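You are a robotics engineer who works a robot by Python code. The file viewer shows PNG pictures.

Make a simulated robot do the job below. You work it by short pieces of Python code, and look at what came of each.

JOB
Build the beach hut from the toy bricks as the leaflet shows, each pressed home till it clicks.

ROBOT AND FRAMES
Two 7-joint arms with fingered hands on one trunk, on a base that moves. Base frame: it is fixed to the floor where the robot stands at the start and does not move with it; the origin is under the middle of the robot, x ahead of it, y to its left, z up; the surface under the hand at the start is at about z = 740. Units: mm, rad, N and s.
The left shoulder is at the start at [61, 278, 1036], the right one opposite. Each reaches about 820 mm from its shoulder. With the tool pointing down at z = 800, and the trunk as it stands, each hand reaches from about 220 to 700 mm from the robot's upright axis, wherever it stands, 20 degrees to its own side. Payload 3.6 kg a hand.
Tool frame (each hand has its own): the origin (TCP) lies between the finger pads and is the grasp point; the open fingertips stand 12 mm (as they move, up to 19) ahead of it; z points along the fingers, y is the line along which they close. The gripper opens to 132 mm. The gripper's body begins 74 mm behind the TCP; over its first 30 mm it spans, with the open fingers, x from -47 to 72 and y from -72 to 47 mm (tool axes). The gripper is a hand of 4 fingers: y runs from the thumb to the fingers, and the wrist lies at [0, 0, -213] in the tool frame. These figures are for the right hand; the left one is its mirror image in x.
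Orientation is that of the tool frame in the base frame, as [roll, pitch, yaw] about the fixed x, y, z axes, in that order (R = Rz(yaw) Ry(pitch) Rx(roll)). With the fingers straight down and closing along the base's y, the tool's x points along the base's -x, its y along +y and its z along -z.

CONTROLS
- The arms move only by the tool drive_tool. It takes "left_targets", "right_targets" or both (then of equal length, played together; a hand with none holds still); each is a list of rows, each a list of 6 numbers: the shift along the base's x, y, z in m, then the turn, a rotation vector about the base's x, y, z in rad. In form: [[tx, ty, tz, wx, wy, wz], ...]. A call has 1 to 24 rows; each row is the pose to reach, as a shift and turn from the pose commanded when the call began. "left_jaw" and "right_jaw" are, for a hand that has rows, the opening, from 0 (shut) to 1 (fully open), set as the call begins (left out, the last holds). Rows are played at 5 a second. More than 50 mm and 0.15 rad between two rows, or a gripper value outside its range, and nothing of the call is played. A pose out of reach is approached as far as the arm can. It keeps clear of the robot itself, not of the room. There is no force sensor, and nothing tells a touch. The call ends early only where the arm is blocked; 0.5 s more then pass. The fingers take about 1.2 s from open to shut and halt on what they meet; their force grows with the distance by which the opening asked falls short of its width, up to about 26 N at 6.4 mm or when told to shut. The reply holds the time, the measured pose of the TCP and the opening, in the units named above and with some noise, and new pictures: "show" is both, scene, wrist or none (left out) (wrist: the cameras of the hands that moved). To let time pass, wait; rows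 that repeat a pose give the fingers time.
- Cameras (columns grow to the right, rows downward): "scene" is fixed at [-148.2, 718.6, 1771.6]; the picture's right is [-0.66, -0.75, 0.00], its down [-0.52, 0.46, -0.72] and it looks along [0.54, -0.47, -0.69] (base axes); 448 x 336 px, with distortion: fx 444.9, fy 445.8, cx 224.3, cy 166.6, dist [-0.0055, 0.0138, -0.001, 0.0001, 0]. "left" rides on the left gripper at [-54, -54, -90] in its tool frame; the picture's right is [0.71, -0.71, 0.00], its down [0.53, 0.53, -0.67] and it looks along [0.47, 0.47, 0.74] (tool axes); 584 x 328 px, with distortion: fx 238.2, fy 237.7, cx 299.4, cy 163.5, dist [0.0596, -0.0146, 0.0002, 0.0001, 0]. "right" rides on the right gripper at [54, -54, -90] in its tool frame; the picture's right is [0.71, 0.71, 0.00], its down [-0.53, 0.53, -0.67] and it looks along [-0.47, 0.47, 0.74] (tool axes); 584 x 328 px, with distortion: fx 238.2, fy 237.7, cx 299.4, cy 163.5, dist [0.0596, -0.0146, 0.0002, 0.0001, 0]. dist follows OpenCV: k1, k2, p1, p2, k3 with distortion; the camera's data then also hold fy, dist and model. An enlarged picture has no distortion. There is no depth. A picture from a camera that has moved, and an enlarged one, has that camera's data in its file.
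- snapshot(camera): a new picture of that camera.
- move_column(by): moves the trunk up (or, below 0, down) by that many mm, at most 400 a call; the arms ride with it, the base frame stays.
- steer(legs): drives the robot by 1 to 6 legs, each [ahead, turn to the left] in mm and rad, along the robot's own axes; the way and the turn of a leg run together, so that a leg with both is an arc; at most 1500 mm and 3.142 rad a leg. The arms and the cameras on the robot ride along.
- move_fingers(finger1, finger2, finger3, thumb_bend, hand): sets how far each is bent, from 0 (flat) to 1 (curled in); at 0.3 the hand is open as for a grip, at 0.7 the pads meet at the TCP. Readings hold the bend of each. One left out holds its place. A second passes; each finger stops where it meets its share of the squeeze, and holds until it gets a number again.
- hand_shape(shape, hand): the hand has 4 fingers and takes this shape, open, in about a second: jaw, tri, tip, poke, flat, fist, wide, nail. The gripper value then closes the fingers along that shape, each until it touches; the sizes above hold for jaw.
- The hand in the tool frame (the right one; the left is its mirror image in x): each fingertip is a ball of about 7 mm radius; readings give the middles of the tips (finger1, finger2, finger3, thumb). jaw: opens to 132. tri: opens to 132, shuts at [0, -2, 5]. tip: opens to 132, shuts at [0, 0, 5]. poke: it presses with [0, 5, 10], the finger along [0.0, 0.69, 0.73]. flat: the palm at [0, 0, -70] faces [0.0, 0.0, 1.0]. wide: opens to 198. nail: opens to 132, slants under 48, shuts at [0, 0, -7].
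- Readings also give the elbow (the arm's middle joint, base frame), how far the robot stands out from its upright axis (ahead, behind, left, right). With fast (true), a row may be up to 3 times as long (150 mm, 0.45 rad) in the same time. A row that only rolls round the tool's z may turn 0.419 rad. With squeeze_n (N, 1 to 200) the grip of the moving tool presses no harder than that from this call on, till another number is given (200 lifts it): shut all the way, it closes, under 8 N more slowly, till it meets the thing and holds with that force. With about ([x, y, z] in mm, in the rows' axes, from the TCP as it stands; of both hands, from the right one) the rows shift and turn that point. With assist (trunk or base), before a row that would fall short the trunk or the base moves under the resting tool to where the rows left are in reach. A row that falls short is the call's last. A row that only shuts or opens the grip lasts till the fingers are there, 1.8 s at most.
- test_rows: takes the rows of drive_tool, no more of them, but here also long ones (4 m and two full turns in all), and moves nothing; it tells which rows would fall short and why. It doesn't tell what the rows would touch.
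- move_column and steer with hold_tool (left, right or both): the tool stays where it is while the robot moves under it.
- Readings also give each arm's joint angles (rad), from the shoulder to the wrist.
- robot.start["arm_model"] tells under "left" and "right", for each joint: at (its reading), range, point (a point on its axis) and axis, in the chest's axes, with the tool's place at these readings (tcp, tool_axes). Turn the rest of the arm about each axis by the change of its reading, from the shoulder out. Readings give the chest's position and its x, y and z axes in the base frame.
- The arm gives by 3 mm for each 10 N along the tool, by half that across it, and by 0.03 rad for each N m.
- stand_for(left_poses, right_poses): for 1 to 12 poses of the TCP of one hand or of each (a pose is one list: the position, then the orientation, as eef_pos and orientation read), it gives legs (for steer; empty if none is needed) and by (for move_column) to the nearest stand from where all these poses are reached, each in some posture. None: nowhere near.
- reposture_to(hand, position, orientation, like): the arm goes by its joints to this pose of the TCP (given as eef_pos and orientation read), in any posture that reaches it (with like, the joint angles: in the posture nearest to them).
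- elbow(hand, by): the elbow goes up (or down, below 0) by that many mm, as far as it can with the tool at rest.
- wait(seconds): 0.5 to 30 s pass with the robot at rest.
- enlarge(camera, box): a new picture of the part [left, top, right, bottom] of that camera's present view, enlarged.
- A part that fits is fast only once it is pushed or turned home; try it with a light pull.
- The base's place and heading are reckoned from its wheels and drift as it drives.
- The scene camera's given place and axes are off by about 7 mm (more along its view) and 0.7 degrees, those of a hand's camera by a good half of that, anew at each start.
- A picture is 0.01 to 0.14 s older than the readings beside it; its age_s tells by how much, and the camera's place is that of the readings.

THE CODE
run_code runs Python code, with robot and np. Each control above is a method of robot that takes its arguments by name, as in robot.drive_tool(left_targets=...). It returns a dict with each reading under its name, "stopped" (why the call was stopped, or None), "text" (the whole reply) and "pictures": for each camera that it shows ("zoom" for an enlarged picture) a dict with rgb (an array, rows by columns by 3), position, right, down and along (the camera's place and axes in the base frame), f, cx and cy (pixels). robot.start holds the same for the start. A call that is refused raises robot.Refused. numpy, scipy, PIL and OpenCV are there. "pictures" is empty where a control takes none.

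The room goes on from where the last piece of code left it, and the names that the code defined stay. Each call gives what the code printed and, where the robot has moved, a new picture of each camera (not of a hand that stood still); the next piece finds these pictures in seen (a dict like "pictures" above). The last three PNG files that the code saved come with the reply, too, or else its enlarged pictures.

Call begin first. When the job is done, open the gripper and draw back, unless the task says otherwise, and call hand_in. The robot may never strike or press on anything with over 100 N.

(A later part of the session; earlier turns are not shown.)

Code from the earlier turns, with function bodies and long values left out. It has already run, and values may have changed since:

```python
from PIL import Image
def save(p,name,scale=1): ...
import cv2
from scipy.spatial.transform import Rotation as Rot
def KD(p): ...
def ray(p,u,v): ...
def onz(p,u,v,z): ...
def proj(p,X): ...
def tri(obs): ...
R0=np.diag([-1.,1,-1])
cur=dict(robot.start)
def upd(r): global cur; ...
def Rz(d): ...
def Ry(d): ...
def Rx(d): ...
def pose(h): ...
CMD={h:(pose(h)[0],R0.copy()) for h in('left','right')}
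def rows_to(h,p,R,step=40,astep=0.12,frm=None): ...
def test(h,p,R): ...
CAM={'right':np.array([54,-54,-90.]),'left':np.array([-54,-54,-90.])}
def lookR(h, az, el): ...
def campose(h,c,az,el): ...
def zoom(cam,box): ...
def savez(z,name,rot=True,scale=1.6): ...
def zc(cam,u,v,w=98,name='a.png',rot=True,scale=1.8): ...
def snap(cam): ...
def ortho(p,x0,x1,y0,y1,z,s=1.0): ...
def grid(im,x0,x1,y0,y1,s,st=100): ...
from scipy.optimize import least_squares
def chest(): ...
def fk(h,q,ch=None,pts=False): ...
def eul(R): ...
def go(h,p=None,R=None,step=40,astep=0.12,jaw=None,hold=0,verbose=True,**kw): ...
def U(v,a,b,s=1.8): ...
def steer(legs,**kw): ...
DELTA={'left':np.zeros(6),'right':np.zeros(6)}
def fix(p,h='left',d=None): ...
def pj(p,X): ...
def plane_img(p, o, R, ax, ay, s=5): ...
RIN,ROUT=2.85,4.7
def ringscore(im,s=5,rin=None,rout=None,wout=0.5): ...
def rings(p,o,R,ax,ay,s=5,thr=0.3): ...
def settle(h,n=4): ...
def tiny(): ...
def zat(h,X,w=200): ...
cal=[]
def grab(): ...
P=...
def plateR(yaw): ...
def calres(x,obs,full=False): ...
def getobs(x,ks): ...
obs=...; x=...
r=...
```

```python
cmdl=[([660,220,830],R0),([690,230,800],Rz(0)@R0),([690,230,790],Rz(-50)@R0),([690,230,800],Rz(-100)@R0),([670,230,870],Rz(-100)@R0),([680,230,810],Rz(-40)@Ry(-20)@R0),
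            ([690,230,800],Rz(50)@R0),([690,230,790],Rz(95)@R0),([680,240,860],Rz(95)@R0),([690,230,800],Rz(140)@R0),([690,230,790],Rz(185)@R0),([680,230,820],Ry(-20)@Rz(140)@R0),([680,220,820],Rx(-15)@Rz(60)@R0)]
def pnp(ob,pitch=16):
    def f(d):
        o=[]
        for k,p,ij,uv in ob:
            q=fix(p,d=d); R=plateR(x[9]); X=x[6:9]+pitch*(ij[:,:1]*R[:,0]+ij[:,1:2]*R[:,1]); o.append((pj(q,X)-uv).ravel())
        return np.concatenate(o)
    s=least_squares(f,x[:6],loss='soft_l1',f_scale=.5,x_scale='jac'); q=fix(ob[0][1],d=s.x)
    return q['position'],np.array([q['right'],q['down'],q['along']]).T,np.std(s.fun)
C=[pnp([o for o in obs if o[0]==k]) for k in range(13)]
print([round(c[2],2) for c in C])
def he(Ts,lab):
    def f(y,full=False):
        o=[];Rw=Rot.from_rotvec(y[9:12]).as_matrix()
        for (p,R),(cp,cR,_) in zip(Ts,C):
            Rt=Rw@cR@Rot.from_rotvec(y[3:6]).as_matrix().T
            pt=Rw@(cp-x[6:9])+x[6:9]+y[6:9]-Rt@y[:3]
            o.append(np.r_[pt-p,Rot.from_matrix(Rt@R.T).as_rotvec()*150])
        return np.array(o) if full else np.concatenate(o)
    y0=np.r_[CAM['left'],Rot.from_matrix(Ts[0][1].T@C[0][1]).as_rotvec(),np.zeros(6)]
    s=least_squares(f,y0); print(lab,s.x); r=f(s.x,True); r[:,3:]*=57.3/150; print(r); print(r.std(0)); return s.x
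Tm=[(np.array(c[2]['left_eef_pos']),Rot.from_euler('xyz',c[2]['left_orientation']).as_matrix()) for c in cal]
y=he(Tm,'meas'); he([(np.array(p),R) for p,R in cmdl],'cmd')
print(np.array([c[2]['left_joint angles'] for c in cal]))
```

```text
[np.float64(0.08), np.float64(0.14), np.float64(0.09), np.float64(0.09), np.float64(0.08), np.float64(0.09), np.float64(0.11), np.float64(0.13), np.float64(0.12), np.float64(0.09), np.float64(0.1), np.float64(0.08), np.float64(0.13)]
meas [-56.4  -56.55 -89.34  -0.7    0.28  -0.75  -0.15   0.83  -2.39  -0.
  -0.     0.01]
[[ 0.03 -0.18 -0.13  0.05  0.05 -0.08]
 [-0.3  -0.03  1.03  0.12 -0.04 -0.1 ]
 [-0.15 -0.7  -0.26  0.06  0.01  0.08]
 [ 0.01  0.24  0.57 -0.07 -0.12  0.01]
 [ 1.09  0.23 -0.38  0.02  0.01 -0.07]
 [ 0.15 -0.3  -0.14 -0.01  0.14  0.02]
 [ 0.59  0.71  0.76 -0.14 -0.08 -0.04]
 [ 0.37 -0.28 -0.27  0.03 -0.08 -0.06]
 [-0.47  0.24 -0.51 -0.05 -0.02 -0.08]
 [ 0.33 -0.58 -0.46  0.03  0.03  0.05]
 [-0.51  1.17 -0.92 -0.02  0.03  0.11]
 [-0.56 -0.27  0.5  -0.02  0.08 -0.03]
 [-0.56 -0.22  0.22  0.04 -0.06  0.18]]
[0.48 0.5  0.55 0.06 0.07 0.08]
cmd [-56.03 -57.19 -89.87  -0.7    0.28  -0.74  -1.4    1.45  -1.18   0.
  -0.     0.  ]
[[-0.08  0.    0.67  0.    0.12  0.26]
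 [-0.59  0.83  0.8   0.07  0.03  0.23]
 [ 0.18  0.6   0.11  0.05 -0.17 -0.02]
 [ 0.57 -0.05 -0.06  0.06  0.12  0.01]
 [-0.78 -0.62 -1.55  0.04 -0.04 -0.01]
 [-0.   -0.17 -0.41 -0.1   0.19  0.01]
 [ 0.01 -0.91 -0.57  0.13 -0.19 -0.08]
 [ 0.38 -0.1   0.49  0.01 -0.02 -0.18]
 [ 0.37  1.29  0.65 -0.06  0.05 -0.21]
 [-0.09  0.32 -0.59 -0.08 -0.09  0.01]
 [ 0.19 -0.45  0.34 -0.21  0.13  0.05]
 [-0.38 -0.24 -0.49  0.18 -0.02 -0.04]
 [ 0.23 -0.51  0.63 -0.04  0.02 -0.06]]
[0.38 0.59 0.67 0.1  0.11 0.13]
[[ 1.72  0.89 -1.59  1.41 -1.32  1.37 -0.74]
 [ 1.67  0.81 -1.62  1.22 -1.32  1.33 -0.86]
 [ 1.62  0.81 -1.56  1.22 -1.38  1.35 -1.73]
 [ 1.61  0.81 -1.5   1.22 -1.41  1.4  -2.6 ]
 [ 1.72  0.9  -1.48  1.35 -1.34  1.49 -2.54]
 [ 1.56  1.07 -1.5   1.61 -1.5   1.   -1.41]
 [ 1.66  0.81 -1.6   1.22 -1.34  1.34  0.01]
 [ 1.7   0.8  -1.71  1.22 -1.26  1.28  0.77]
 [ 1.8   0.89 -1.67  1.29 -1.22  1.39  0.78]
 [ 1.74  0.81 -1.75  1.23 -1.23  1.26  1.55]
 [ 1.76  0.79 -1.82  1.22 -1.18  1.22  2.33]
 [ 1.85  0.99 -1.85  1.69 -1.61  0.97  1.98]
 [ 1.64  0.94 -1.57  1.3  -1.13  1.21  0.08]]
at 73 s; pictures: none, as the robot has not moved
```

```python
p0=cal[0][0]; Rn=np.array([p0['right'],p0['down'],p0['along']]).T
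Mn=np.mean([T[1].T@np.array([c[0]['right'],c[0]['down'],c[0]['along']]).T for T,c in zip(Tm,cal)],0); u,_,vt=np.linalg.svd(Mn); Mn=u@vt
tn=np.mean([T[1].T@(c[0]['position']-T[0]) for T,c in zip(Tm,cal)],0); print(tn,Mn)
MR=Rot.from_rotvec(y[3:6]).as_matrix(); Mt=y[:3].copy()
DELTA['left']=np.r_[Mn.T@(Mt-tn),Rot.from_matrix(Mn.T@MR).as_rotvec()]; print(np.round(DELTA['left'],4).tolist())
PL=dict(o=x[6:9]+y[6:9],yaw=x[9]+np.degrees(y[11])); print(PL)
# focal check
def pnpf(ob):
    def f(d):
        o=[]
        for k,p,ij,uv in ob:
            q=fix(p,d=d[:6]); q['f']=p['f']*(1+d[6]); R=plateR(x[9]); X=x[6:9]+16*(ij[:,:1]*R[:,0]+ij[:,1:2]*R[:,1]); o.append((pj(q,X)-uv).ravel())
        return np.concatenate(o)
    return least_squares(f,np.r_[x[:6],0],x_scale='jac').x[6]
print([round(pnpf([o for o in obs if o[0]==k]),4) for k in range(13)])
go('left',[560,230,880],R0)
for j in (0.9,0.8,0.73,0.6,0.45,0.35,0.24,0.1,0.0,0.24):
    go('left',jaw=j,hold=2,verbose=False); print(j,cur['left_width'],cur['left_bend'],cur['left_fingertips'])
```

```text
[-53.81 -54.24 -90.67] [[ 0.71  0.53  0.47]
 [-0.71  0.53  0.47]
 [ 0.   -0.67  0.74]]
[-0.1939, -3.4732, -1.3284, -0.0022, -0.0095, -0.0045]
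{'o': array([636.52, 297.  , 748.53]), 'yaw': np.float64(3.748118355645341)}
[np.float64(0.0021), np.float64(0.0026), np.float64(0.0028), np.float64(0.002), np.float64(0.0026), np.float64(0.0031), np.float64(0.0009), np.float64(0.0017), np.float64(0.0044), np.float64(0.0019), np.float64(0.0013), np.float64(0.0023), np.float64(-0.001)]
left at [561.  230.9 879.3] err [ 1.   0.9 -0.7] rot [-0.15 -0.11 -0.32] w 132.0 t 75.6
0.9 116.9 [0.08, 0.34, 0.08, 0.34] [[-93.1, 0.4, -5.9], [0.2, 66.0, 5.2], [92.6, -0.1, -6.4], [0.5, -66.1, 5.5]]
0.8 103.4 [0.09, 0.38, 0.09, 0.39] [[-92.1, 0.0, -6.0], [0.1, 59.3, 5.1], [91.9, 0.2, -5.7], [-0.2, -59.6, 4.6]]
0.73 91.8 [0.06, 0.41, 0.06, 0.43] [[-95.7, -0.1, -10.0], [-0.4, 55.9, 4.9], [96.2, 0.7, -10.5], [-0.7, -54.4, 5.3]]
0.6 78.6 [0.06, 0.46, 0.07, 0.46] [[-93.6, 0.0, -8.7], [-0.6, 46.5, 5.3], [94.0, -0.1, -8.0], [0.6, -45.9, 5.4]]
0.45 57.4 [0.08, 0.52, 0.06, 0.53] [[-93.1, 0.1, -6.7], [-0.4, 35.7, 5.8], [94.8, -0.2, -7.7], [0.3, -36.2, 6.4]]
0.35 44.3 [0.07, 0.56, 0.07, 0.57] [[-93.5, 0.2, -8.6], [0.3, 29.8, 4.6], [94.0, 0.3, -8.2], [1.0, -29.5, 5.8]]
0.24 30.9 [0.11, 0.61, 0.1, 0.61] [[-90.3, -0.4, -4.2], [1.0, 21.9, 5.0], [91.0, 0.3, -4.1], [0.1, -22.4, 4.9]]
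0.1 12.7 [0.06, 0.66, 0.06, 0.66] [[-95.9, -0.1, -9.1], [0.6, 12.4, 5.1], [96.3, -0.4, -8.1], [-0.1, -13.2, 4.7]]
0.0 0.0 [0.17, 0.72, 0.16, 0.7] [[-85.7, -0.5, -2.1], [0.3, 4.0, 3.6], [86.1, 0.3, -1.9], [-0.2, -3.1, 3.7]]
0.24 31.8 [0.07, 0.6, 0.06, 0.61] [[-92.9, -0.3, -7.3], [0.2, 23.3, 4.9], [95.8, 0.0, -8.9], [0.3, -23.1, 4.8]]
at 90 s; pictures: scene, left
```

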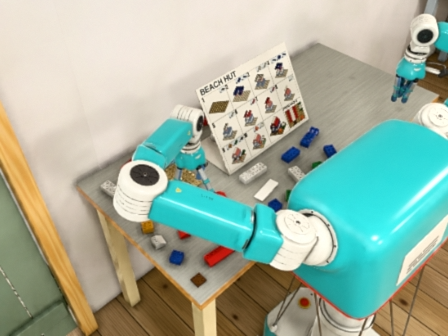

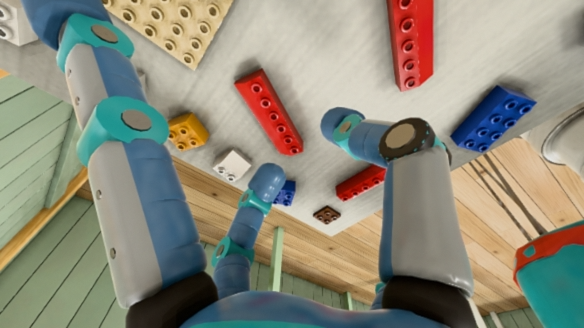

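```python
def toolcam(p):
    # the picture with its camera given in the tool frame
    q=dict(p); q['position']=Mt.copy(); q['right'],q['down'],q['along']=MR.T; return q
v=toolcam(snap('left'))
def onpl(p,u,w,ax,val):
    o,d=ray(p,u,w); return o+d*(val-o[ax])/d[ax]
print('thumb knuckle',onpl(v,401,135,0,-10),'tip joint',onpl(v,346,127,0,-8),'tip',onpl(v,338,124,0,0),' f2 tip',onpl(v,270,178,0,0),onpl(v,255,205,0,-8),onpl(v,222,247,0,-10))
z=zoom('left',[200,90,440,225]); savez(z,'a.png',rot=False)
def fingers(**kw):
    upd(robot.move_fingers(hand='left',**kw)); print(kw,cur['left_width'],cur['left_bend'],cur['left_fingertips'])
fingers(finger1=0,finger3=0)
fingers(finger1=1)
savez(snap('left'),'b.png',rot=False,scale=1)
fingers(finger1=0)
fingers(finger2=0.55,thumb_bend=0.55)
```

```text
thumb knuckle [-10.   -48.57 -34.8 ] tip joint [ -8.   -32.26 -11.08] tip [  0.   -24.56   8.39]  f2 tip [ 0.   25.6   6.75] [ -8.    23.08 -18.51] [-10.    41.01 -33.58]
{'finger1': 0, 'finger3': 0} 86.3 [0.0, 0.6, 0.0, 0.61] [[-97.4, 0.5, -10.0], [0.2, 23.3, 4.9], [98.3, -0.2, -11.7], [0.3, -23.1, 4.8]]
{'finger1': 1} 44.0 [0.4, 0.6, 0.0, 0.61] [[-54.2, 0.0, 12.4], [0.2, 23.3, 4.9], [98.3, -0.2, -11.7], [0.3, -23.1, 4.8]]
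{'finger1': 0} 79.0 [0.1, 0.6, 0.0, 0.61] [[-91.0, 0.3, -4.7], [0.2, 23.3, 4.9], [98.3, -0.2, -11.7], [0.3, -23.1, 4.8]]
{'finger2': 0.55, 'thumb_bend': 0.55} 91.4 [0.0, 0.55, 0.0, 0.55] [[-100.3, -0.4, -13.6], [-0.4, 31.0, 5.1], [98.3, -0.2, -11.7], [-0.4, -32.4, 5.1]]
at 95 s; pictures: scene, left, a.png, b.png
```

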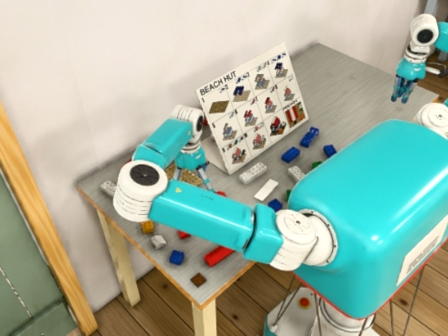

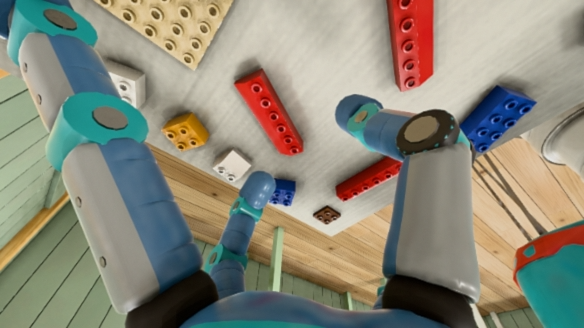

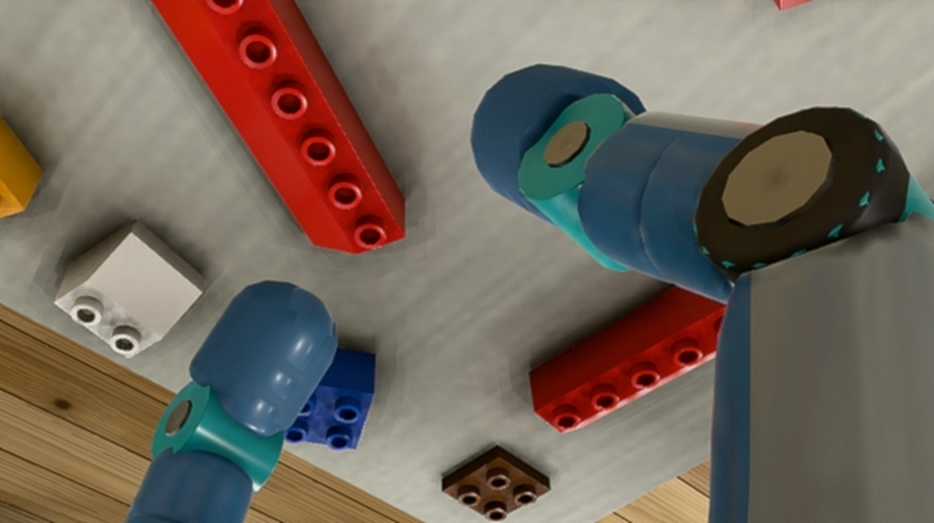

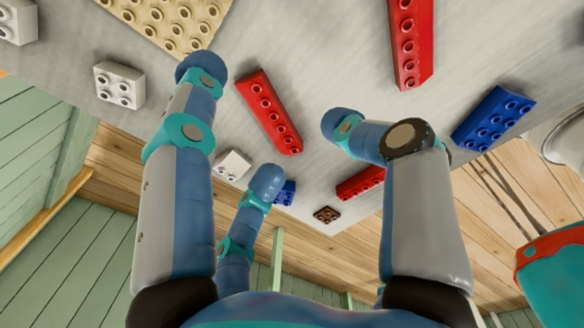

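```python
import itertools
def studs(n,rows=(-8,8)): return np.array([[(i-(n-1)/2)*16,b] for i in range(n) for b in rows],float)
TYPES={'2x2':studs(2),'2x4':studs(4),'2x6':studs(6),'s6':studs(6,(8,)),'s2':studs(2,(8,))}
def detect(pics,o,R,st,m=14,thr=0.45):
    ax=(st[:,0].min()-m-5,st[:,0].max()+m+5); ay=(st[:,1].min()-m-5,st[:,1].max()+m+5)
    return [(p,)+rings(p,o,R,ax,ay,thr=thr)[:2] for p in pics]
def match(det,st,maxd=14,maxa=25,tol=1.6):
    pts=np.concatenate([d[1] for d in det])
    if len(pts)<2: return None
    best=(-1,)
    for a in np.arange(-maxa,maxa+.1,1.5):
        s=st@Rz(a)[:2,:2].T
        for t in (pts[:,None,:2]-s[None]).reshape(-1,2):
            if np.linalg.norm(t)>maxd: continue
            D=np.linalg.norm(s[:,None]+t-pts[None,:,:2],axis=2).min(1)
            sc=np.clip(1-(D/tol/1.5)**2,0,1).sum()-0.01*np.linalg.norm(t)-0.003*abs(a)
            if sc>best[0]: best=(sc,a,t,s+t)
    if best[0]<0: return None
    obs=[]
    for p,out,uv in det:
        if len(out)==0: continue
        D=np.linalg.norm(best[3][:,None]-out[None,:,:2],axis=2); k=D.min(1)<tol*1.5
        if k.any(): obs.append((p,st[k],uv[D.argmin(1)[k]]))
    return best[1],best[2],obs
def fitpose(obs,o,R,wt=None,wz=0.0):
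    # wt: prior weight on tilt (per rad); None = no tilt
    def T(d): return o+d[:3],Rot.from_rotvec(d[3:6]).as_matrix()@R
    def f(d):
        oo,RR=T(d); r=[]
        for p,s,uv in obs:
            X=oo+s[:,:1]*RR[:,0]+s[:,1:2]*RR[:,1]
            r.append(((pj(p,X)-uv)*np.linalg.norm(X-p['position'],axis=1)[:,None]/p['f']).ravel())
        w=1e3 if wt is None else wt
        return np.r_[np.concatenate(r),w*d[3:5],wz*d[2]]
    s=least_squares(f,np.zeros(6),loss='soft_l1',f_scale=.1,x_scale=[1,1,1,.01,.01,.01])
    return T(s.x)+(np.sqrt(np.mean(s.fun[:-3]**2)),len(set(tuple(a) for _,st,_ in obs for a in st)))
def locate(pics,st,o,R,maxd=14,maxa=25,wt=None,wz=0.01,thr=.45):
    o=np.array(o,float)
    for it in range(3):
        m=match(detect(pics,o,R,st,m=maxd+4,thr=thr),st,maxd,maxa)
        if m is None: return None
        a,t,obs=m; o=o+R[:,:2]@t; R=R@Rz(a)
        o,R,rms,n=fitpose(obs,o,R,wt,wz); maxd,maxa=4,3
    return dict(o=o,R=R,rms=rms,n=n,yaw=np.degrees(np.arctan2(R[1,0],R[0,0])))
def overlay(p,B,st,name=None,scale=1.5,box=None):
    im=cv2.resize(p['rgb'].astype('u1'),None,fx=scale,fy=scale,interpolation=cv2.INTER_CUBIC)
    a=np.linspace(0,2*np.pi,25)
    def dr(L,c): cv2.polylines(im,[np.round(((pj(p,B['o']+L@B['R'].T)+.5)*scale-.5)*16).astype('i4')],False,c,1,cv2.LINE_AA,4)
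    for s in st: dr(np.c_[s[0]+ROUT*np.cos(a),s[1]+ROUT*np.sin(a),0*a],(0,255,0))
    for L in (box or []): dr(np.array(L,float),(255,0,255))
    if name: Image.fromarray(im[::-1,::-1]).save(name)
    return im[::-1,::-1]
def boxl(l,w,zt,zb):
    c=[(-l/2,-w/2),(l/2,-w/2),(l/2,w/2),(-l/2,w/2)]
    return [[(a,b,z) for a,b in c+c[:1]] for z in(zt,zb)]+[[(a,b,zt),(a,b,zb)] for a,b in c]
def camnow(h='left'):
    p,R=pose(h); return dict(position=p+R@Mt,right=(R@MR)[:,0],down=(R@MR)[:,1],along=(R@MR)[:,2],f=238.2,fy=237.7,cx=299.4,cy=163.5,dist=np.array([0.0596,-0.0146,0.0002,0.0001,0]))
def zoomon(X,pad=12,minw=98,h='left'):
    uv=pj(camnow(h),np.atleast_2d(X)); lo=uv.min(0)-pad; hi=uv.max(0)+pad; c=(lo+hi)/2
    w=min(584,max(minw,hi[0]-lo[0],(hi[1]-lo[1])*584/328)); hh=w*328/584
    l=np.clip(c[0]-w/2,0,584-w); t=np.clip(c[1]-hh/2,0,328-hh)
    return fix(zoom(h,[l,t,l+w,t+hh]))
def corners(o,R,l,w,h=23): return np.array([o+R@np.array([a*l/2,b*w/2,c]) for a in(-1,1) for b in(-1,1) for c in(0,-h)])
ZT=740.
go('left',[400,150,880],Rz(-60)@R0); go('left',[383,138,820],hold=2); print(cur['left_joint angles'])
o=np.array([383,138,762.]); z=zoomon(corners(o,Rz(-60),80,50))
B=locate([z],TYPES['2x4'],o,Rz(-60)); print(B)
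overlay(z,B,TYPES['2x4'],'a.png',box=boxl(64,32,-3.4,-22.6))
```

```text
left at [402.3 148.9 879.2] err [ 2.3 -1.1 -0.8] rot [ 0.17 -0.07  0.03] w 91.4 t 97.6
left at [385.7 136.1 819.9] err [ 2.7 -1.9 -0.1] rot [ 0.07 -0.13  0.03] w 91.4 t 98.9
[1.782, 0.913, -1.522, 2.461, -1.515, 1.286, -0.726]
{'o': array([381.07, 132.48, 762.14]), 'R': array([[ 0.46,  0.89,  0.  ],
       [-0.89,  0.46,  0.  ],
       [ 0.  , -0.  ,  1.  ]]), 'rms': np.float64(0.01773562593340509), 'n': 7, 'yaw': np.float64(-62.29027542422872)}
at 99 s; pictures: scene, left, a.png
```

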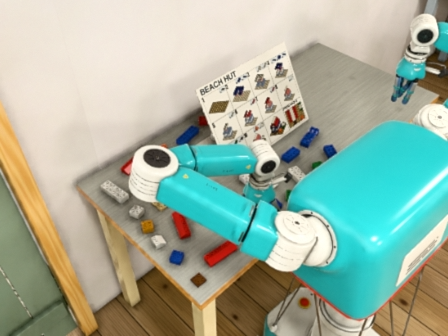

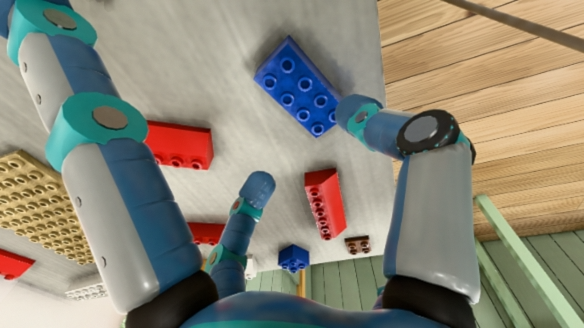

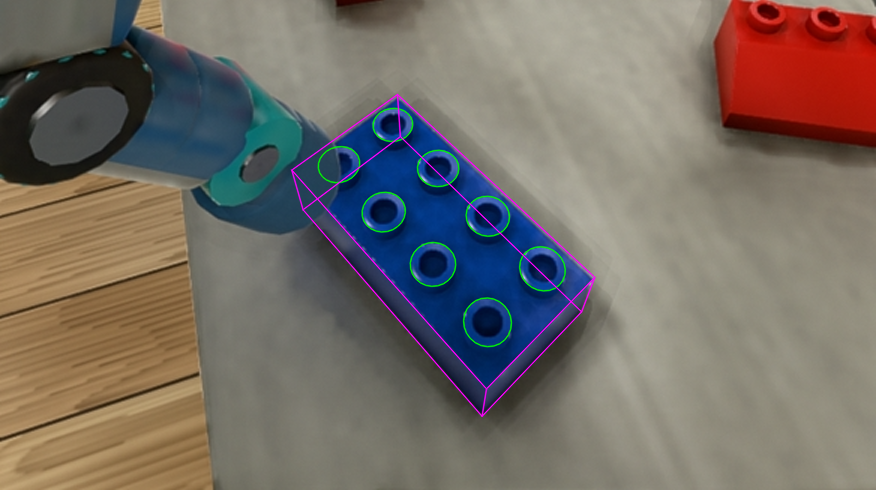

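```python
def goc(h,p,R,tol=0.8,n=2,**kw):
    # go, then take out what the readings still show as error
    ok=go(h,p,R,hold=2,verbose=False,**kw)
    for i in range(n):
        e=np.array(p)-pose(h)[0]
        if not ok or np.linalg.norm(e)<tol: break
        ok=go(h,CMD[h][0]+e,R,hold=2,verbose=False)
    return ok
def inhand(p): 
    q=toolcam(p); return q
def seeheld(st,o,R,l,w,wt=0.3,maxd=6,maxa=8,name=None,box=None):
    # o,R: guess of the brick in the tool frame; returns the brick in the tool frame
    P,Rt=pose('left'); 
    z=toolcam(zoomon(corners(o,R,l,w,10)@Rt.T+P,pad=8))
    B=locate([z],st,o,R,maxd,maxa,wt=wt)
    if B is not None and name: overlay(z,B,st,name,box=box)
    return B,z
def graspR(yaw,tilt): return Rz(yaw)@Ry(tilt)@R0
fingers(finger1=0,finger3=0,finger2=0.53,thumb_bend=0.53)
Rg=graspR(B['yaw'],-5); ball=B['o']+[0,0,-10]; Pg=ball-Rg@[0,0,5.]
print([Pg+Rg@t for t in np.array(cur['left_fingertips'])])
goc('left',Pg+[0,0,25],Rg); goc('left',Pg,Rg,step=10)
P,Rt=pose('left')
H,z=seeheld(TYPES['2x4'],Rt.T@(B['o']-P),Rt.T@B['R'],64,32,name='a.png',box=boxl(64,32,-4,-23.2)); print(H,Rt.T@(B['o']-P))
```

```text
{'finger1': 0, 'finger3': 0, 'finger2': 0.53, 'thumb_bend': 0.53} 92.5 [0.0, 0.53, 0.0, 0.53] [[-100.3, -0.4, -13.6], [-0.2, 35.2, 5.3], [98.3, -0.2, -11.7], [-0.4, -34.3, 4.7]]
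[array([426.42,  45.27, 779.41]), array([412.33, 148.64, 751.86]), array([334.68, 220.37, 760.21]), array([350.87, 116.2 , 752.47])]
{'o': array([-0.4 ,  1.96, -5.54]), 'R': array([[-1.  ,  0.  , -0.09],
       [ 0.  ,  1.  , -0.  ],
       [ 0.09, -0.01, -1.  ]]), 'rms': np.float64(0.0323682957837913), 'n': 8, 'yaw': np.float64(179.76291365305934)} [-0.13  0.79 -5.45]
at 105 s; pictures: scene, left, a.png
```

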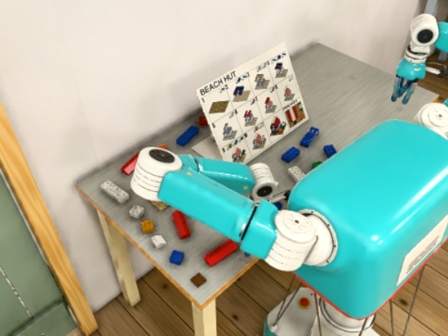

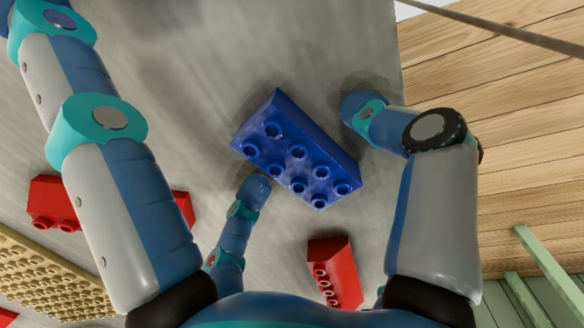

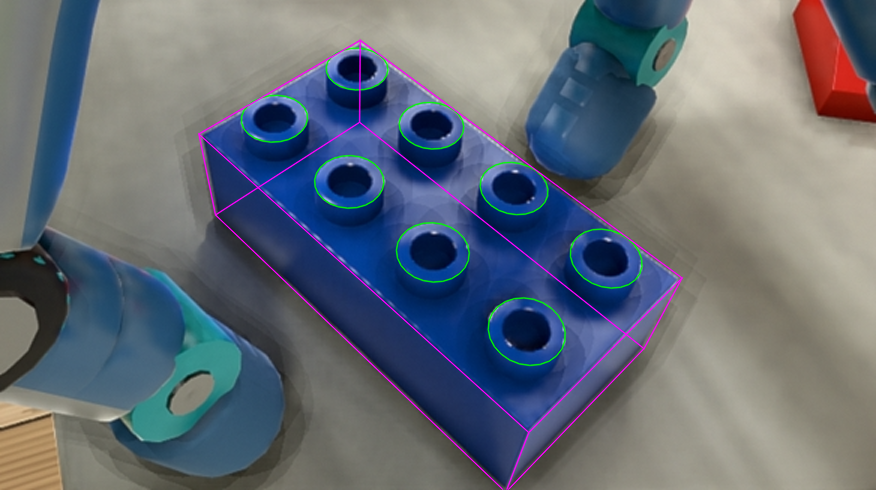

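```python
SH=4.5
P,Rt=pose('left'); go('left',CMD['left'][0]+Rt@[0,H['o'][1],0],hold=2)
fingers(finger2=0.72,thumb_bend=0.72)
H1,z=seeheld(TYPES['2x4'],H['o']*[1,0,1],H['R'],64,32); print(H1)
go('left',CMD['left'][0]+[0,0,40],step=10,hold=2); print(cur['left_fingertips'],cur['left_bend'])
H,z=seeheld(TYPES['2x4'],H1['o'],H1['R'],64,32,name='a.png',box=boxl(31.8+32,31.8,-SH,-SH-19.2)); print(H)
```

```text
left at [383.1 133.3 755.8] err [ 2.87 -1.09 -1.05] rot [-0.03  0.22 -0.27] w 92.5 t 105.8
{'finger2': 0.72, 'thumb_bend': 0.72} 86.1 [0.0, 0.5, 0.0, 0.75] [[-100.3, -0.4, -13.6], [1.1, 37.9, 10.6], [98.3, -0.2, -11.7], [0.5, -1.0, 2.3]]
{'o': array([-0.69,  5.39, -8.04]), 'R': array([[-0.99,  0.02, -0.12],
       [ 0.02,  1.  , -0.03],
       [ 0.12, -0.03, -0.99]]), 'rms': np.float64(2.4798798178342094e-05), 'n': 2, 'yaw': np.float64(178.84419384154694)}
left at [381.6 134.1 795.9] err [ 1.37 -0.29 -0.95] rot [-0.18  0.14 -0.27] w 87.7 t 108.4
[[-100.3, -0.4, -13.6], [-0.4, 28.5, 11.2], [98.3, -0.2, -11.7], [0.8, -12.0, 6.4]] [0.0, 0.55, 0.0, 0.69]
{'o': array([-0.76, 10.17, -4.08]), 'R': array([[-1.  ,  0.01, -0.09],
       [-0.  ,  0.99,  0.1 ],
       [ 0.09,  0.1 , -0.99]]), 'rms': np.float64(0.036129459034673995), 'n': 8, 'yaw': np.float64(-179.8001514163948)}
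at 108 s; pictures: scene, left, a.png
```

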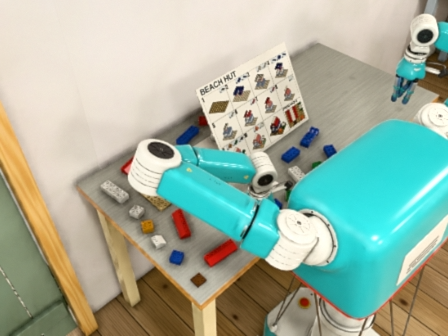

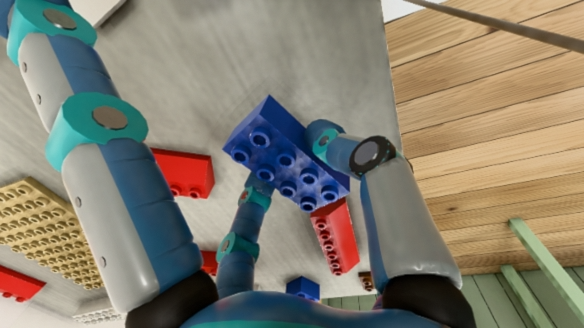

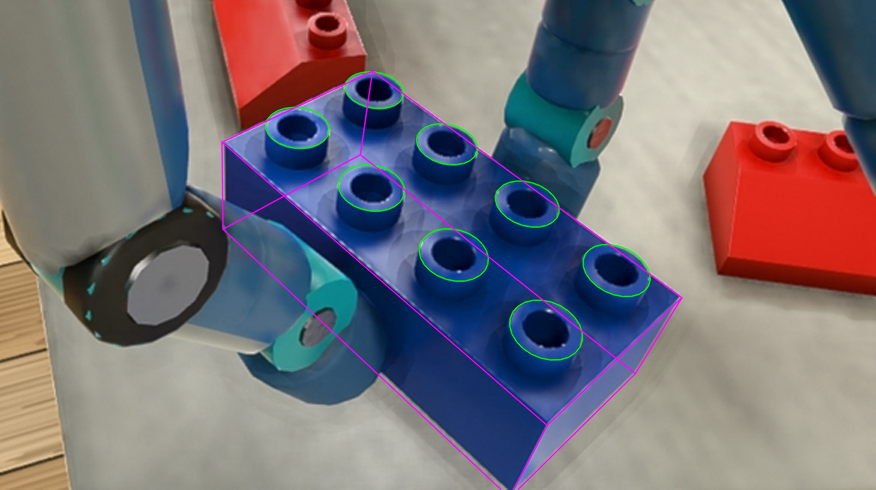

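```python
go('left',CMD['left'][0]+[0,0,-38],step=10,hold=2)
go('left',jaw=0.55,hold=3); print(cur['left_shape'],cur['left_fingertips'])
H,z=seeheld(TYPES['2x4'],np.array([0,8,-5.]),Rg.T@B['R'],64,32,maxd=12,name='a.png',box=boxl(63.8,31.8,-SH,-SH-19.2)); print(H)
```

```text
left at [380.7 133.4 759.5] err [ 0.47 -0.99  0.65] rot [-0.05 -0.13 -0.42] w 85.5 t 110.1
left at [381.5 134.8 756.4] err [ 1.27  0.41 -2.45] rot [-0.11  0.11 -0.21] w 73.0 t 112.0
tip [[-96.7, 0.8, -9.8], [-0.1, 43.2, 5.1], [95.5, 0.4, -10.6], [0.1, -44.0, 5.1]]
{'o': array([-0.72, 15.63, -4.29]), 'R': array([[-1.  , -0.01, -0.09],
       [-0.01,  1.  , -0.  ],
       [ 0.09, -0.  , -1.  ]]), 'rms': np.float64(0.0466018654956347), 'n': 8, 'yaw': np.float64(-179.57536504511157)}
at 112 s; pictures: scene, left, a.png
```

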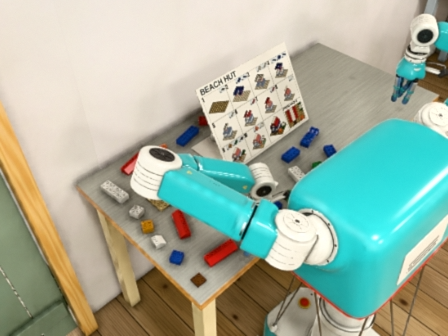

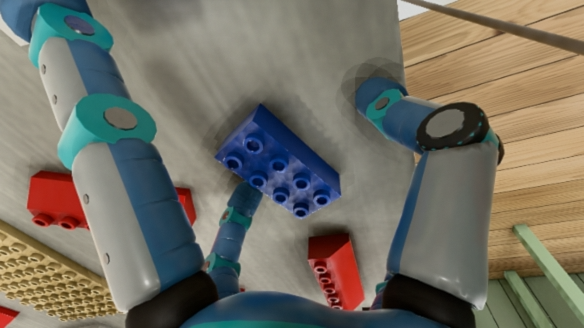

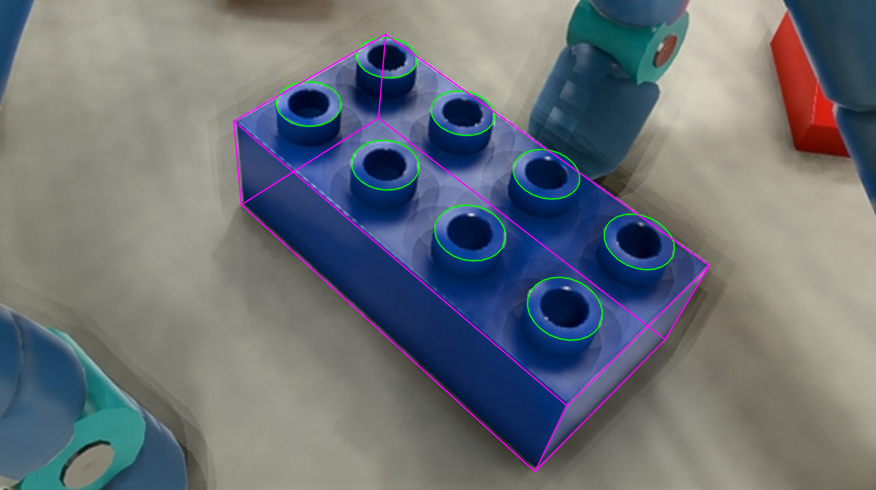

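```python
def sh(H): 
    if H is None: print('not found'); return
    print('o',H['o'],'rot',np.degrees(Rot.from_matrix(H['R']@R0).as_rotvec()),'rms %.3f'%H['rms'],'n',H['n'])
P,Rt=pose('left'); go('left',CMD['left'][0]+Rt@[0,H['o'][1],0],hold=2,step=10)
H,z=seeheld(TYPES['2x4'],H['o']*[1,0,1],H['R'],64,32); sh(H)
go('left',jaw=0,hold=2); print(cur['left_fingertips'])
H,z=seeheld(TYPES['2x4'],H['o'],H['R'],64,32); sh(H)
go('left',CMD['left'][0]+[0,0,40],step=10,hold=2); print(cur['left_fingertips'],cur['left_bend'])
H,z=seeheld(TYPES['2x4'],H['o'],H['R'],64,32); sh(H)
upd(robot.wait(seconds=3))
H,z=seeheld(TYPES['2x4'],H['o'],H['R'],64,32,name='a.png',box=boxl(63.8,31.8,-SH,-SH-19.2)); sh(H)
```

```text
left at [396.2 141.  757.5] err [ 2.11 -0.61 -1.31] rot [-0.11  0.11 -0.21] w 73.0 t 113.0
o [-0.64  0.06 -4.16] rot [-0.39  4.99  0.67] rms 0.032 n 8
left at [396.1 140.9 757.3] err [ 2.01 -0.71 -1.51] rot [-0.11  0.11 -0.21] w 29.0 t 115.9
[[-79.9, -0.2, 1.8], [0.6, 20.4, 5.3], [80.2, -0.4, 2.5], [0.6, -17.2, 3.8]]
o [-0.65  1.11 -6.  ] rot [0.68 4.95 0.34] rms 0.037 n 8
left at [395.3 140.  797.7] err [ 1.21 -1.61 -1.11] rot [-0.11  0.11 -0.21] w 29.1 t 117.3
[[-75.7, 0.1, 4.2], [0.6, 20.4, 5.3], [74.8, 0.0, 3.9], [0.6, -17.2, 3.8]] [0.27, 0.62, 0.28, 0.62]
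o [-0.63  1.11 -6.01] rot [0.71 4.86 0.47] rms 0.033 n 8
o [-0.6   1.14 -5.94] rot [0.81 4.95 0.39] rms 0.029 n 8
at 120 s; pictures: scene, left, a.png
```

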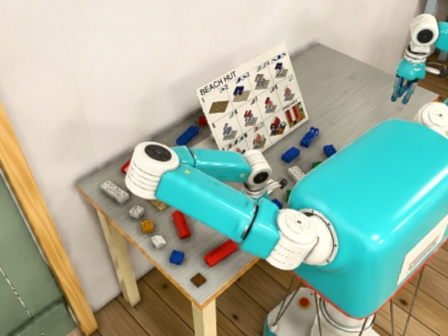

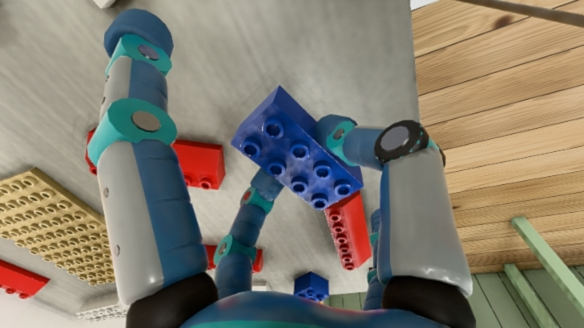

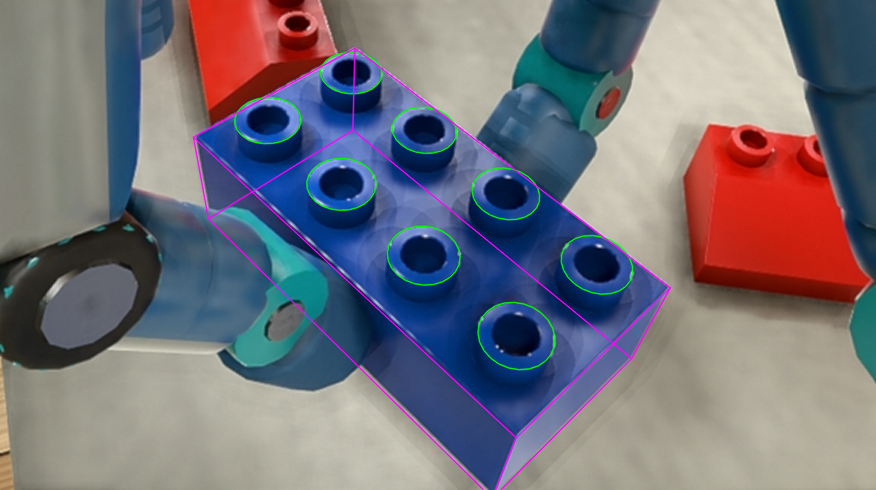

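```python
go('left',CMD['left'][0]+[0,0,-25],step=10,hold=1)
go('left',jaw=0.17,hold=5); print(cur['left_fingertips'],cur['left_bend'])
H,z=seeheld(TYPES['2x4'],H['o'],H['R'],64,32); sh(H)
fingers(finger1=0,finger3=0)
H,z=seeheld(TYPES['2x4'],H['o'],H['R'],64,32); sh(H)
upd(robot.wait(seconds=2)); print(cur['left_fingertips'],cur['left_bend'])
H,z=seeheld(TYPES['2x4'],H['o'],H['R'],64,32); sh(H); tiny()
```

```text
left at [397.1 140.2 772.3] err [ 3.01 -1.41 -1.51] rot [-0.11  0.11 -0.21] w 29.0 t 121.3
left at [396.8 140.4 772.5] err [ 2.71 -1.21 -1.31] rot [-0.11  0.11 -0.21] w 22.6 t 123.1
[[-95.6, -0.3, -10.6], [0.5, 17.6, 5.7], [96.0, -0.2, -7.9], [-0.3, -17.7, 5.3]] [0.06, 0.63, 0.06, 0.63]
not found
{'finger1': 0, 'finger3': 0} 85.1 [0.04, 0.63, 0.05, 0.63] [[-97.1, -0.3, -11.3], [0.5, 17.6, 5.7], [97.0, 0.0, -10.9], [-0.3, -17.7, 5.3]]
Traceback (most recent call last):
  File "code34", line 6, in <module>
    H,z=seeheld(TYPES['2x4'],H['o'],H['R'],64,32); sh(H)
                             ~^^^^^
TypeError: 'NoneType' object is not subscriptable
at 124 s; pictures: scene, left, 202_zoom.png
```

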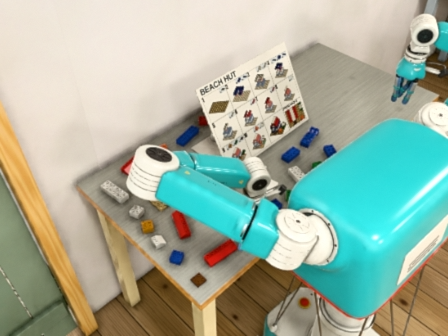

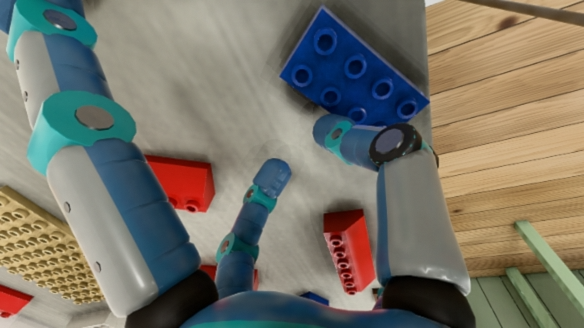

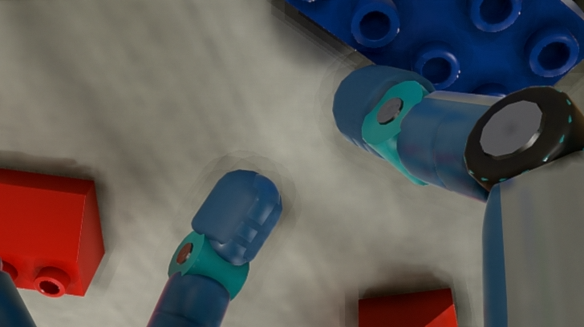

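```python
go('left',CMD['left'][0]+[0,0,45],step=20); go('left',[365,120,820],jaw=0.5,hold=2)
o=np.array([355,118,762.]); z=zoomon(corners(o,Rz(-60),90,70))
B=locate([z],TYPES['2x4'],o,Rz(-60),maxd=20); print(B)
overlay(z,B,TYPES['2x4'],'a.png',box=boxl(64,32,-SH,-SH-19.2))
```

```text
left at [395.9 142.7 818.9] err [1.81 1.09 0.09] rot [-0.13  0.03 -0.2 ] w 85.2 t 125.4
left at [366.1 118.6 818.8] err [ 1.1 -1.4 -1.2] rot [-0.11  0.11 -0.21] w 65.6 t 127.9
{'o': array([362.66, 117.84, 761.32]), 'R': array([[ 0.61,  0.79,  0.  ],
       [-0.79,  0.61,  0.  ],
       [ 0.  , -0.  ,  1.  ]]), 'rms': np.float64(0.03133683035617083), 'n': 8, 'yaw': np.float64(-52.52908162670005)}
at 128 s; pictures: scene, left, a.png
```

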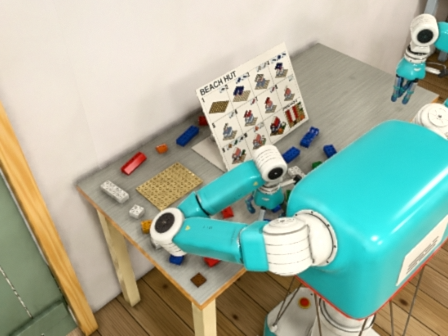

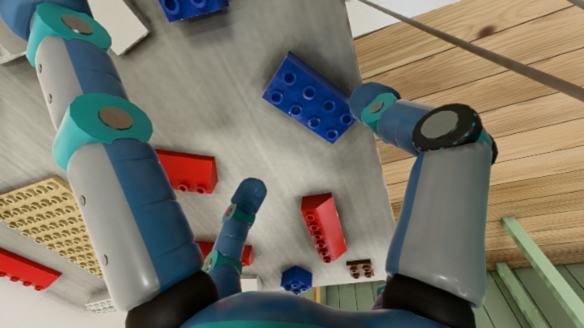

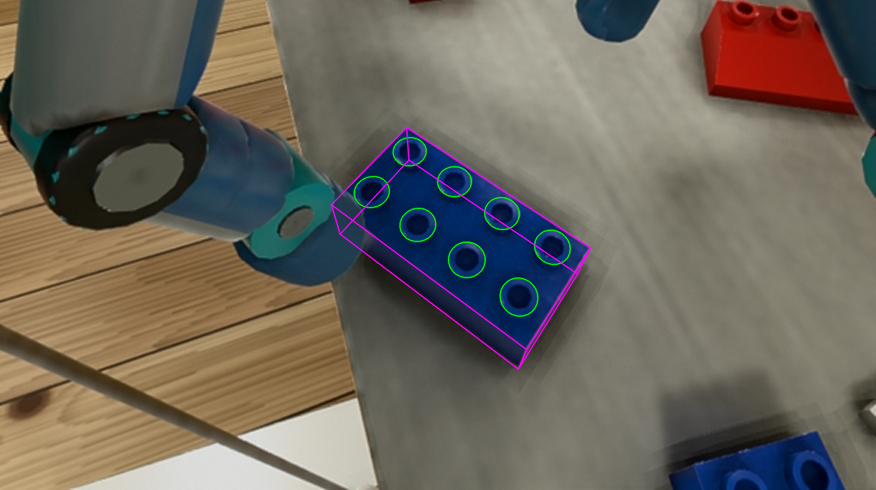

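```python
print(cur['left_elbow'],cur['left_joint angles'])
Rg=graspR(B['yaw'],-10); ball=B['o']+[0,0,-11]; Pg=ball-Rg@[0,0,5.]
goc('left',Pg+[0,0,25],Rg); go('left',CMD['left'][0]+[0,0,-25],step=10,hold=2)
P,Rt=pose('left')
H,z=seeheld(TYPES['2x4'],Rt.T@(B['o']-P),Rt.T@B['R'],64,32); sh(H)
go('left',CMD['left'][0]+Rt@[0,H['o'][1]-0.6,0],hold=2,step=10)
go('left',jaw=0.17,hold=6); print(cur['left_fingertips'],cur['left_bend'])
H,z=seeheld(TYPES['2x4'],H['o'],H['R'],64,32); sh(H)
go('left',CMD['left'][0]+[0,0,4],step=10,hold=8); print(cur['left_fingertips'],cur['left_bend'])
H,z=seeheld(TYPES['2x4'],H['o'],H['R'],64,32); sh(H); tiny()
```

```text
[432.1, 381.9, 897.9] [1.079, 0.579, -0.84, 2.515, -1.742, 2.005, -0.719]
!! None ['left hand out of reach, approached as far as the arm can: row 1 (row 1: joint 4, 6 at its end (1 is at the shoulder); short by 20.0 mm and 0.105 rad)']
left at [367.8 116.6 794.4] err [ 1.6 -1.9  0.6] rot [0. 0. 0.] w 65.7 t 129.3
o [ 5.13 -3.66 32.07] rot [ -0.21   4.78 -10.12] rms 0.023 n 8
left at [364.2 114.2 794.3] err [ 1.77 -2.34  0.49] rot [ 0.03 -0.05  0.01] w 65.7 t 130.0
left at [364.1 114.1 794.3] err [ 1.67 -2.44  0.49] rot [0. 0. 0.] w 22.9 t 132.7
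[[-92.0, 0.6, -4.9], [-0.4, 17.8, 5.3], [92.0, 0.1, -6.8], [-0.4, -18.3, 5.6]] [0.09, 0.64, 0.09, 0.63]
o [ 5.44  0.19 31.68] rot [ -0.7    4.58 -10.13] rms 0.031 n 6
left at [364.4 116.  797.6] err [ 1.97 -0.54 -0.21] rot [ 0.03 -0.05  0.01] w 22.9 t 134.6
[[-92.4, -0.6, -6.6], [-0.4, 17.8, 5.3], [92.0, 0.1, -6.8], [-0.4, -18.3, 5.6]] [0.09, 0.64, 0.09, 0.63]
o [ 5.01  0.07 34.85] rot [ -0.57   4.35 -10.11] rms 0.021 n 6
at 135 s; pictures: scene, left, a.png
```

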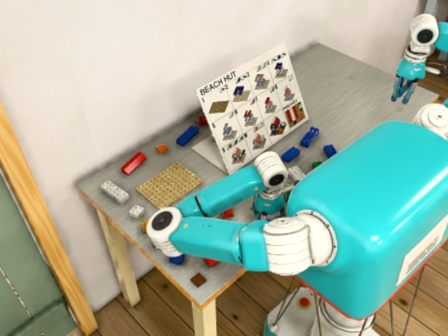

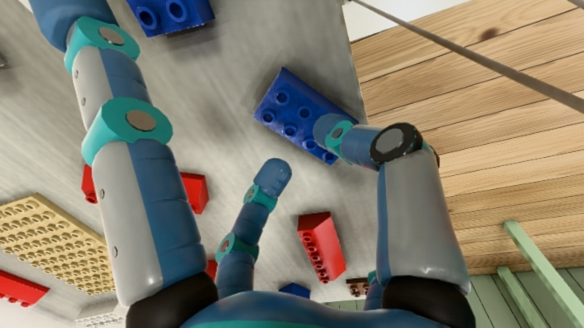

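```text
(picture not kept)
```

```python
_go=go
class Short(Exception): pass
def go(*a,**k):
    if not _go(*a,**k): raise Short()
    return True
def column(by):
    r=upd(robot.move_column(by=by))
    for h in CMD: CMD[h]=pose(h)
    print('chest',cur['chest position'],cur['chest axes'][0],pose('left')[0])
def elbow(by,h='left'):
    r=upd(robot.elbow(hand=h,by=by)); print('elbow',cur[h+'_elbow'],cur[h+'_joint angles'],pose(h)[0]-CMD[h][0])
go('left',[400,140,830],jaw=0.5)
column(90); elbow(200)
test('left',Pg,Rg); test('left',[720,220,760],R0)
```

```text
left at [401.8 137.6 829.8] err [ 1.8 -2.4 -0.2] rot [-0.05 -0.03  0.  ] w 65.7 t 135.5
chest [117.7, 0.6, 1111.3] [0.999, 0.0012, -0.0437] [400.9 140.1 919.5]
elbow [408.1, 413.0, 1267.1] [1.957, 0.969, -1.785, 2.421, -1.492, 1.009, -0.901] [-0.3  0.1  0.5]
every row is in reach
left fingertips at the last pose, as now bent (base frame): [[418.0, 47.0, 778.0], [395.0, 142.0, 751.0], [307.0, 190.0, 746.0], [332.0, 93.0, 751.0]]
every row is in reach
left fingertips at the last pose, as now bent (base frame): [[813.0, 220.0, 767.0], [720.0, 259.0, 755.0], [629.0, 219.0, 766.0], [721.0, 179.0, 756.0]]
at 139 s; pictures: scene, right, left
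```

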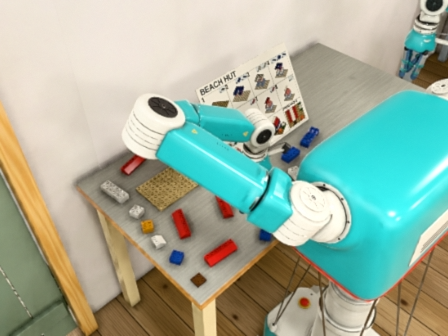

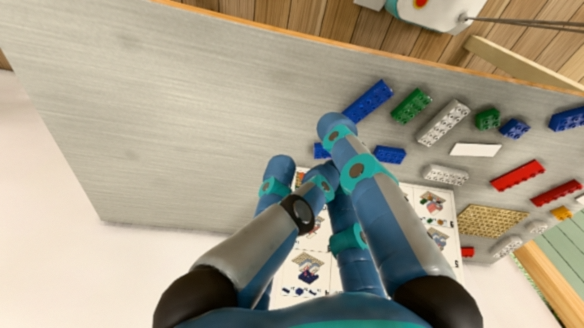

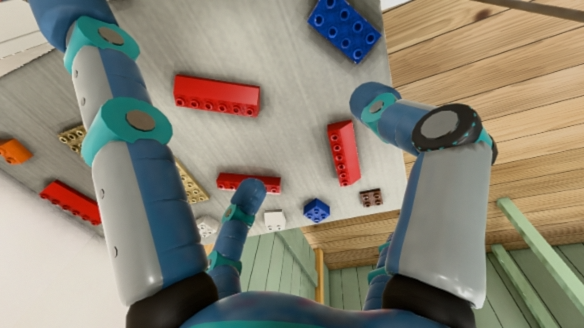

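```python
go('left',Pg+[0,0,60],Rg,hold=2)
z=zoomon(corners(B['o'],B['R'],70,40)); B=locate([z],TYPES['2x4'],B['o'],B['R']); print(B['o'],B['yaw'],B['n'])
Rg=graspR(B['yaw'],-10); ball=B['o']+[0,0,-11]; Pg=ball-Rg@[0,0,5.]
goc('left',Pg+[0,0,25],Rg); go('left',CMD['left'][0]+[0,0,-25],step=10,hold=2)
P,Rt=pose('left')
H,z=seeheld(TYPES['2x4'],Rt.T@(B['o']-P),Rt.T@B['R'],64,32); sh(H)
assert abs(H['o'][2]+6)<3
go('left',CMD['left'][0]+Rt@[0,H['o'][1]-0.6,0],hold=2,step=10)
go('left',jaw=0.17,hold=6); print(cur['left_fingertips'],cur['left_bend'])
H,z=seeheld(TYPES['2x4'],H['o'],H['R'],64,32); sh(H)
go('left',CMD['left'][0]+[0,0,4],step=10,hold=8); print(cur['left_fingertips'],cur['left_bend'])
H,z=seeheld(TYPES['2x4'],H['o'],H['R'],64,32); sh(H); tiny()
```

```text
left at [362.3 117.7 816.3] err [ 0.17 -0.83  1.05] rot [-0.17 -0.02  0.45] w 66.4 t 140.1
[362.87 117.23 760.14] -52.520142504416874 8
left at [362.4 117.9 755.3] err [ 0.06 -0.02  1.23] rot [-0.12  0.02  0.27] w 66.4 t 141.9
o [-2.43  0.88 -6.62] rot [-0.1   9.96  0.28] rms 0.047 n 8
left at [362.2 117.6 753.6] err [-0.37 -0.49 -0.47] rot [-0.16  0.06  0.44] w 66.4 t 142.6
left at [362.  117.5 753.6] err [-0.57 -0.59 -0.47] rot [-0.16  0.06  0.44] w 29.9 t 145.0
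[[-76.0, 0.7, 3.8], [0.4, 20.0, 3.6], [77.6, -0.7, 3.3], [-0.2, -17.7, 4.3]] [0.27, 0.62, 0.25, 0.62]
o [-2.33  1.06 -9.08] rot [-0.19  9.62  0.2 ] rms 0.049 n 8
left at [362.3 117.9 758.1] err [-0.27 -0.19  0.03] rot [-0.11  0.1   0.55] w 29.9 t 146.9
[[-74.8, -0.4, 4.1], [0.4, 20.0, 3.6], [77.4, 0.4, 3.6], [-0.2, -17.7, 4.3]] [0.28, 0.62, 0.26, 0.62]
o [-2.26  1.11 -8.96] rot [-0.33  9.72  0.16] rms 0.046 n 8
at 147 s; pictures: scene, left, a.png
```

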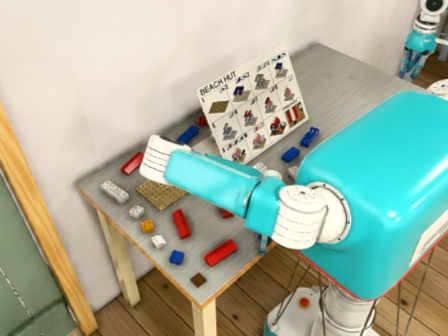

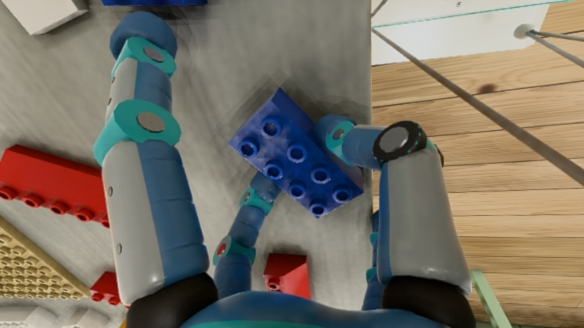

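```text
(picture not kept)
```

```python
go('left',CMD['left'][0]+[0,0,-4],step=10,hold=2)
fingers(finger1=0,finger3=0)
H,z=seeheld(TYPES['2x4'],H['o'],H['R'],64,32); sh(H)
go('left',CMD['left'][0]+[0,0,4],step=10,hold=8); print(cur['left_fingertips'],cur['left_bend'])
H,z=seeheld(TYPES['2x4'],H['o'],H['R'],64,32); sh(H); tiny()
```

```text
left at [362.4 118.  754.9] err [-0.17 -0.09  0.83] rot [-0.11  0.1   0.55] w 29.9 t 147.6
{'finger1': 0, 'finger3': 0} 85.4 [0.03, 0.62, 0.05, 0.62] [[-98.3, -0.6, -11.2], [0.4, 20.0, 3.6], [95.6, 0.3, -9.3], [-0.2, -17.7, 4.3]]
o [-2.27  1.11 -8.96] rot [-0.32  9.76  0.14] rms 0.046 n 8
left at [362.8 117.2 757.6] err [ 0.23 -0.89 -0.47] rot [-0.07  0.13  0.38] w 85.7 t 150.5
[[-98.3, -0.6, -11.2], [0.4, 20.0, 3.6], [99.7, -0.2, -13.0], [-0.2, -17.7, 4.3]] [0.02, 0.62, 0.0, 0.62]
o [-2.31  1.07 -9.02] rot [-0.28  9.7   0.16] rms 0.050 n 8
at 151 s; pictures: scene, left, a.png
```

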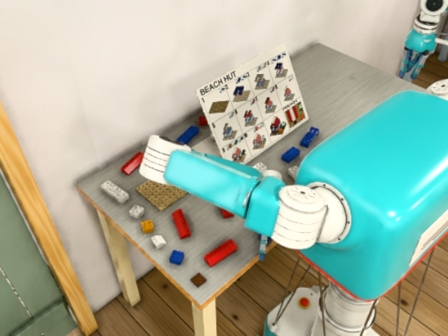

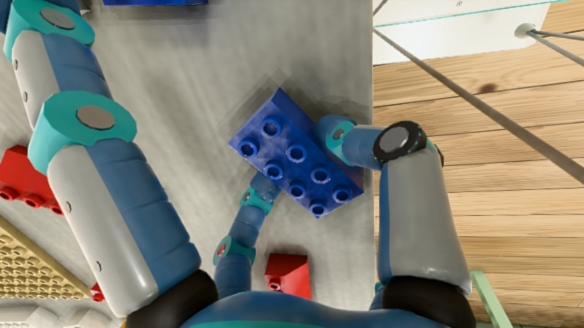

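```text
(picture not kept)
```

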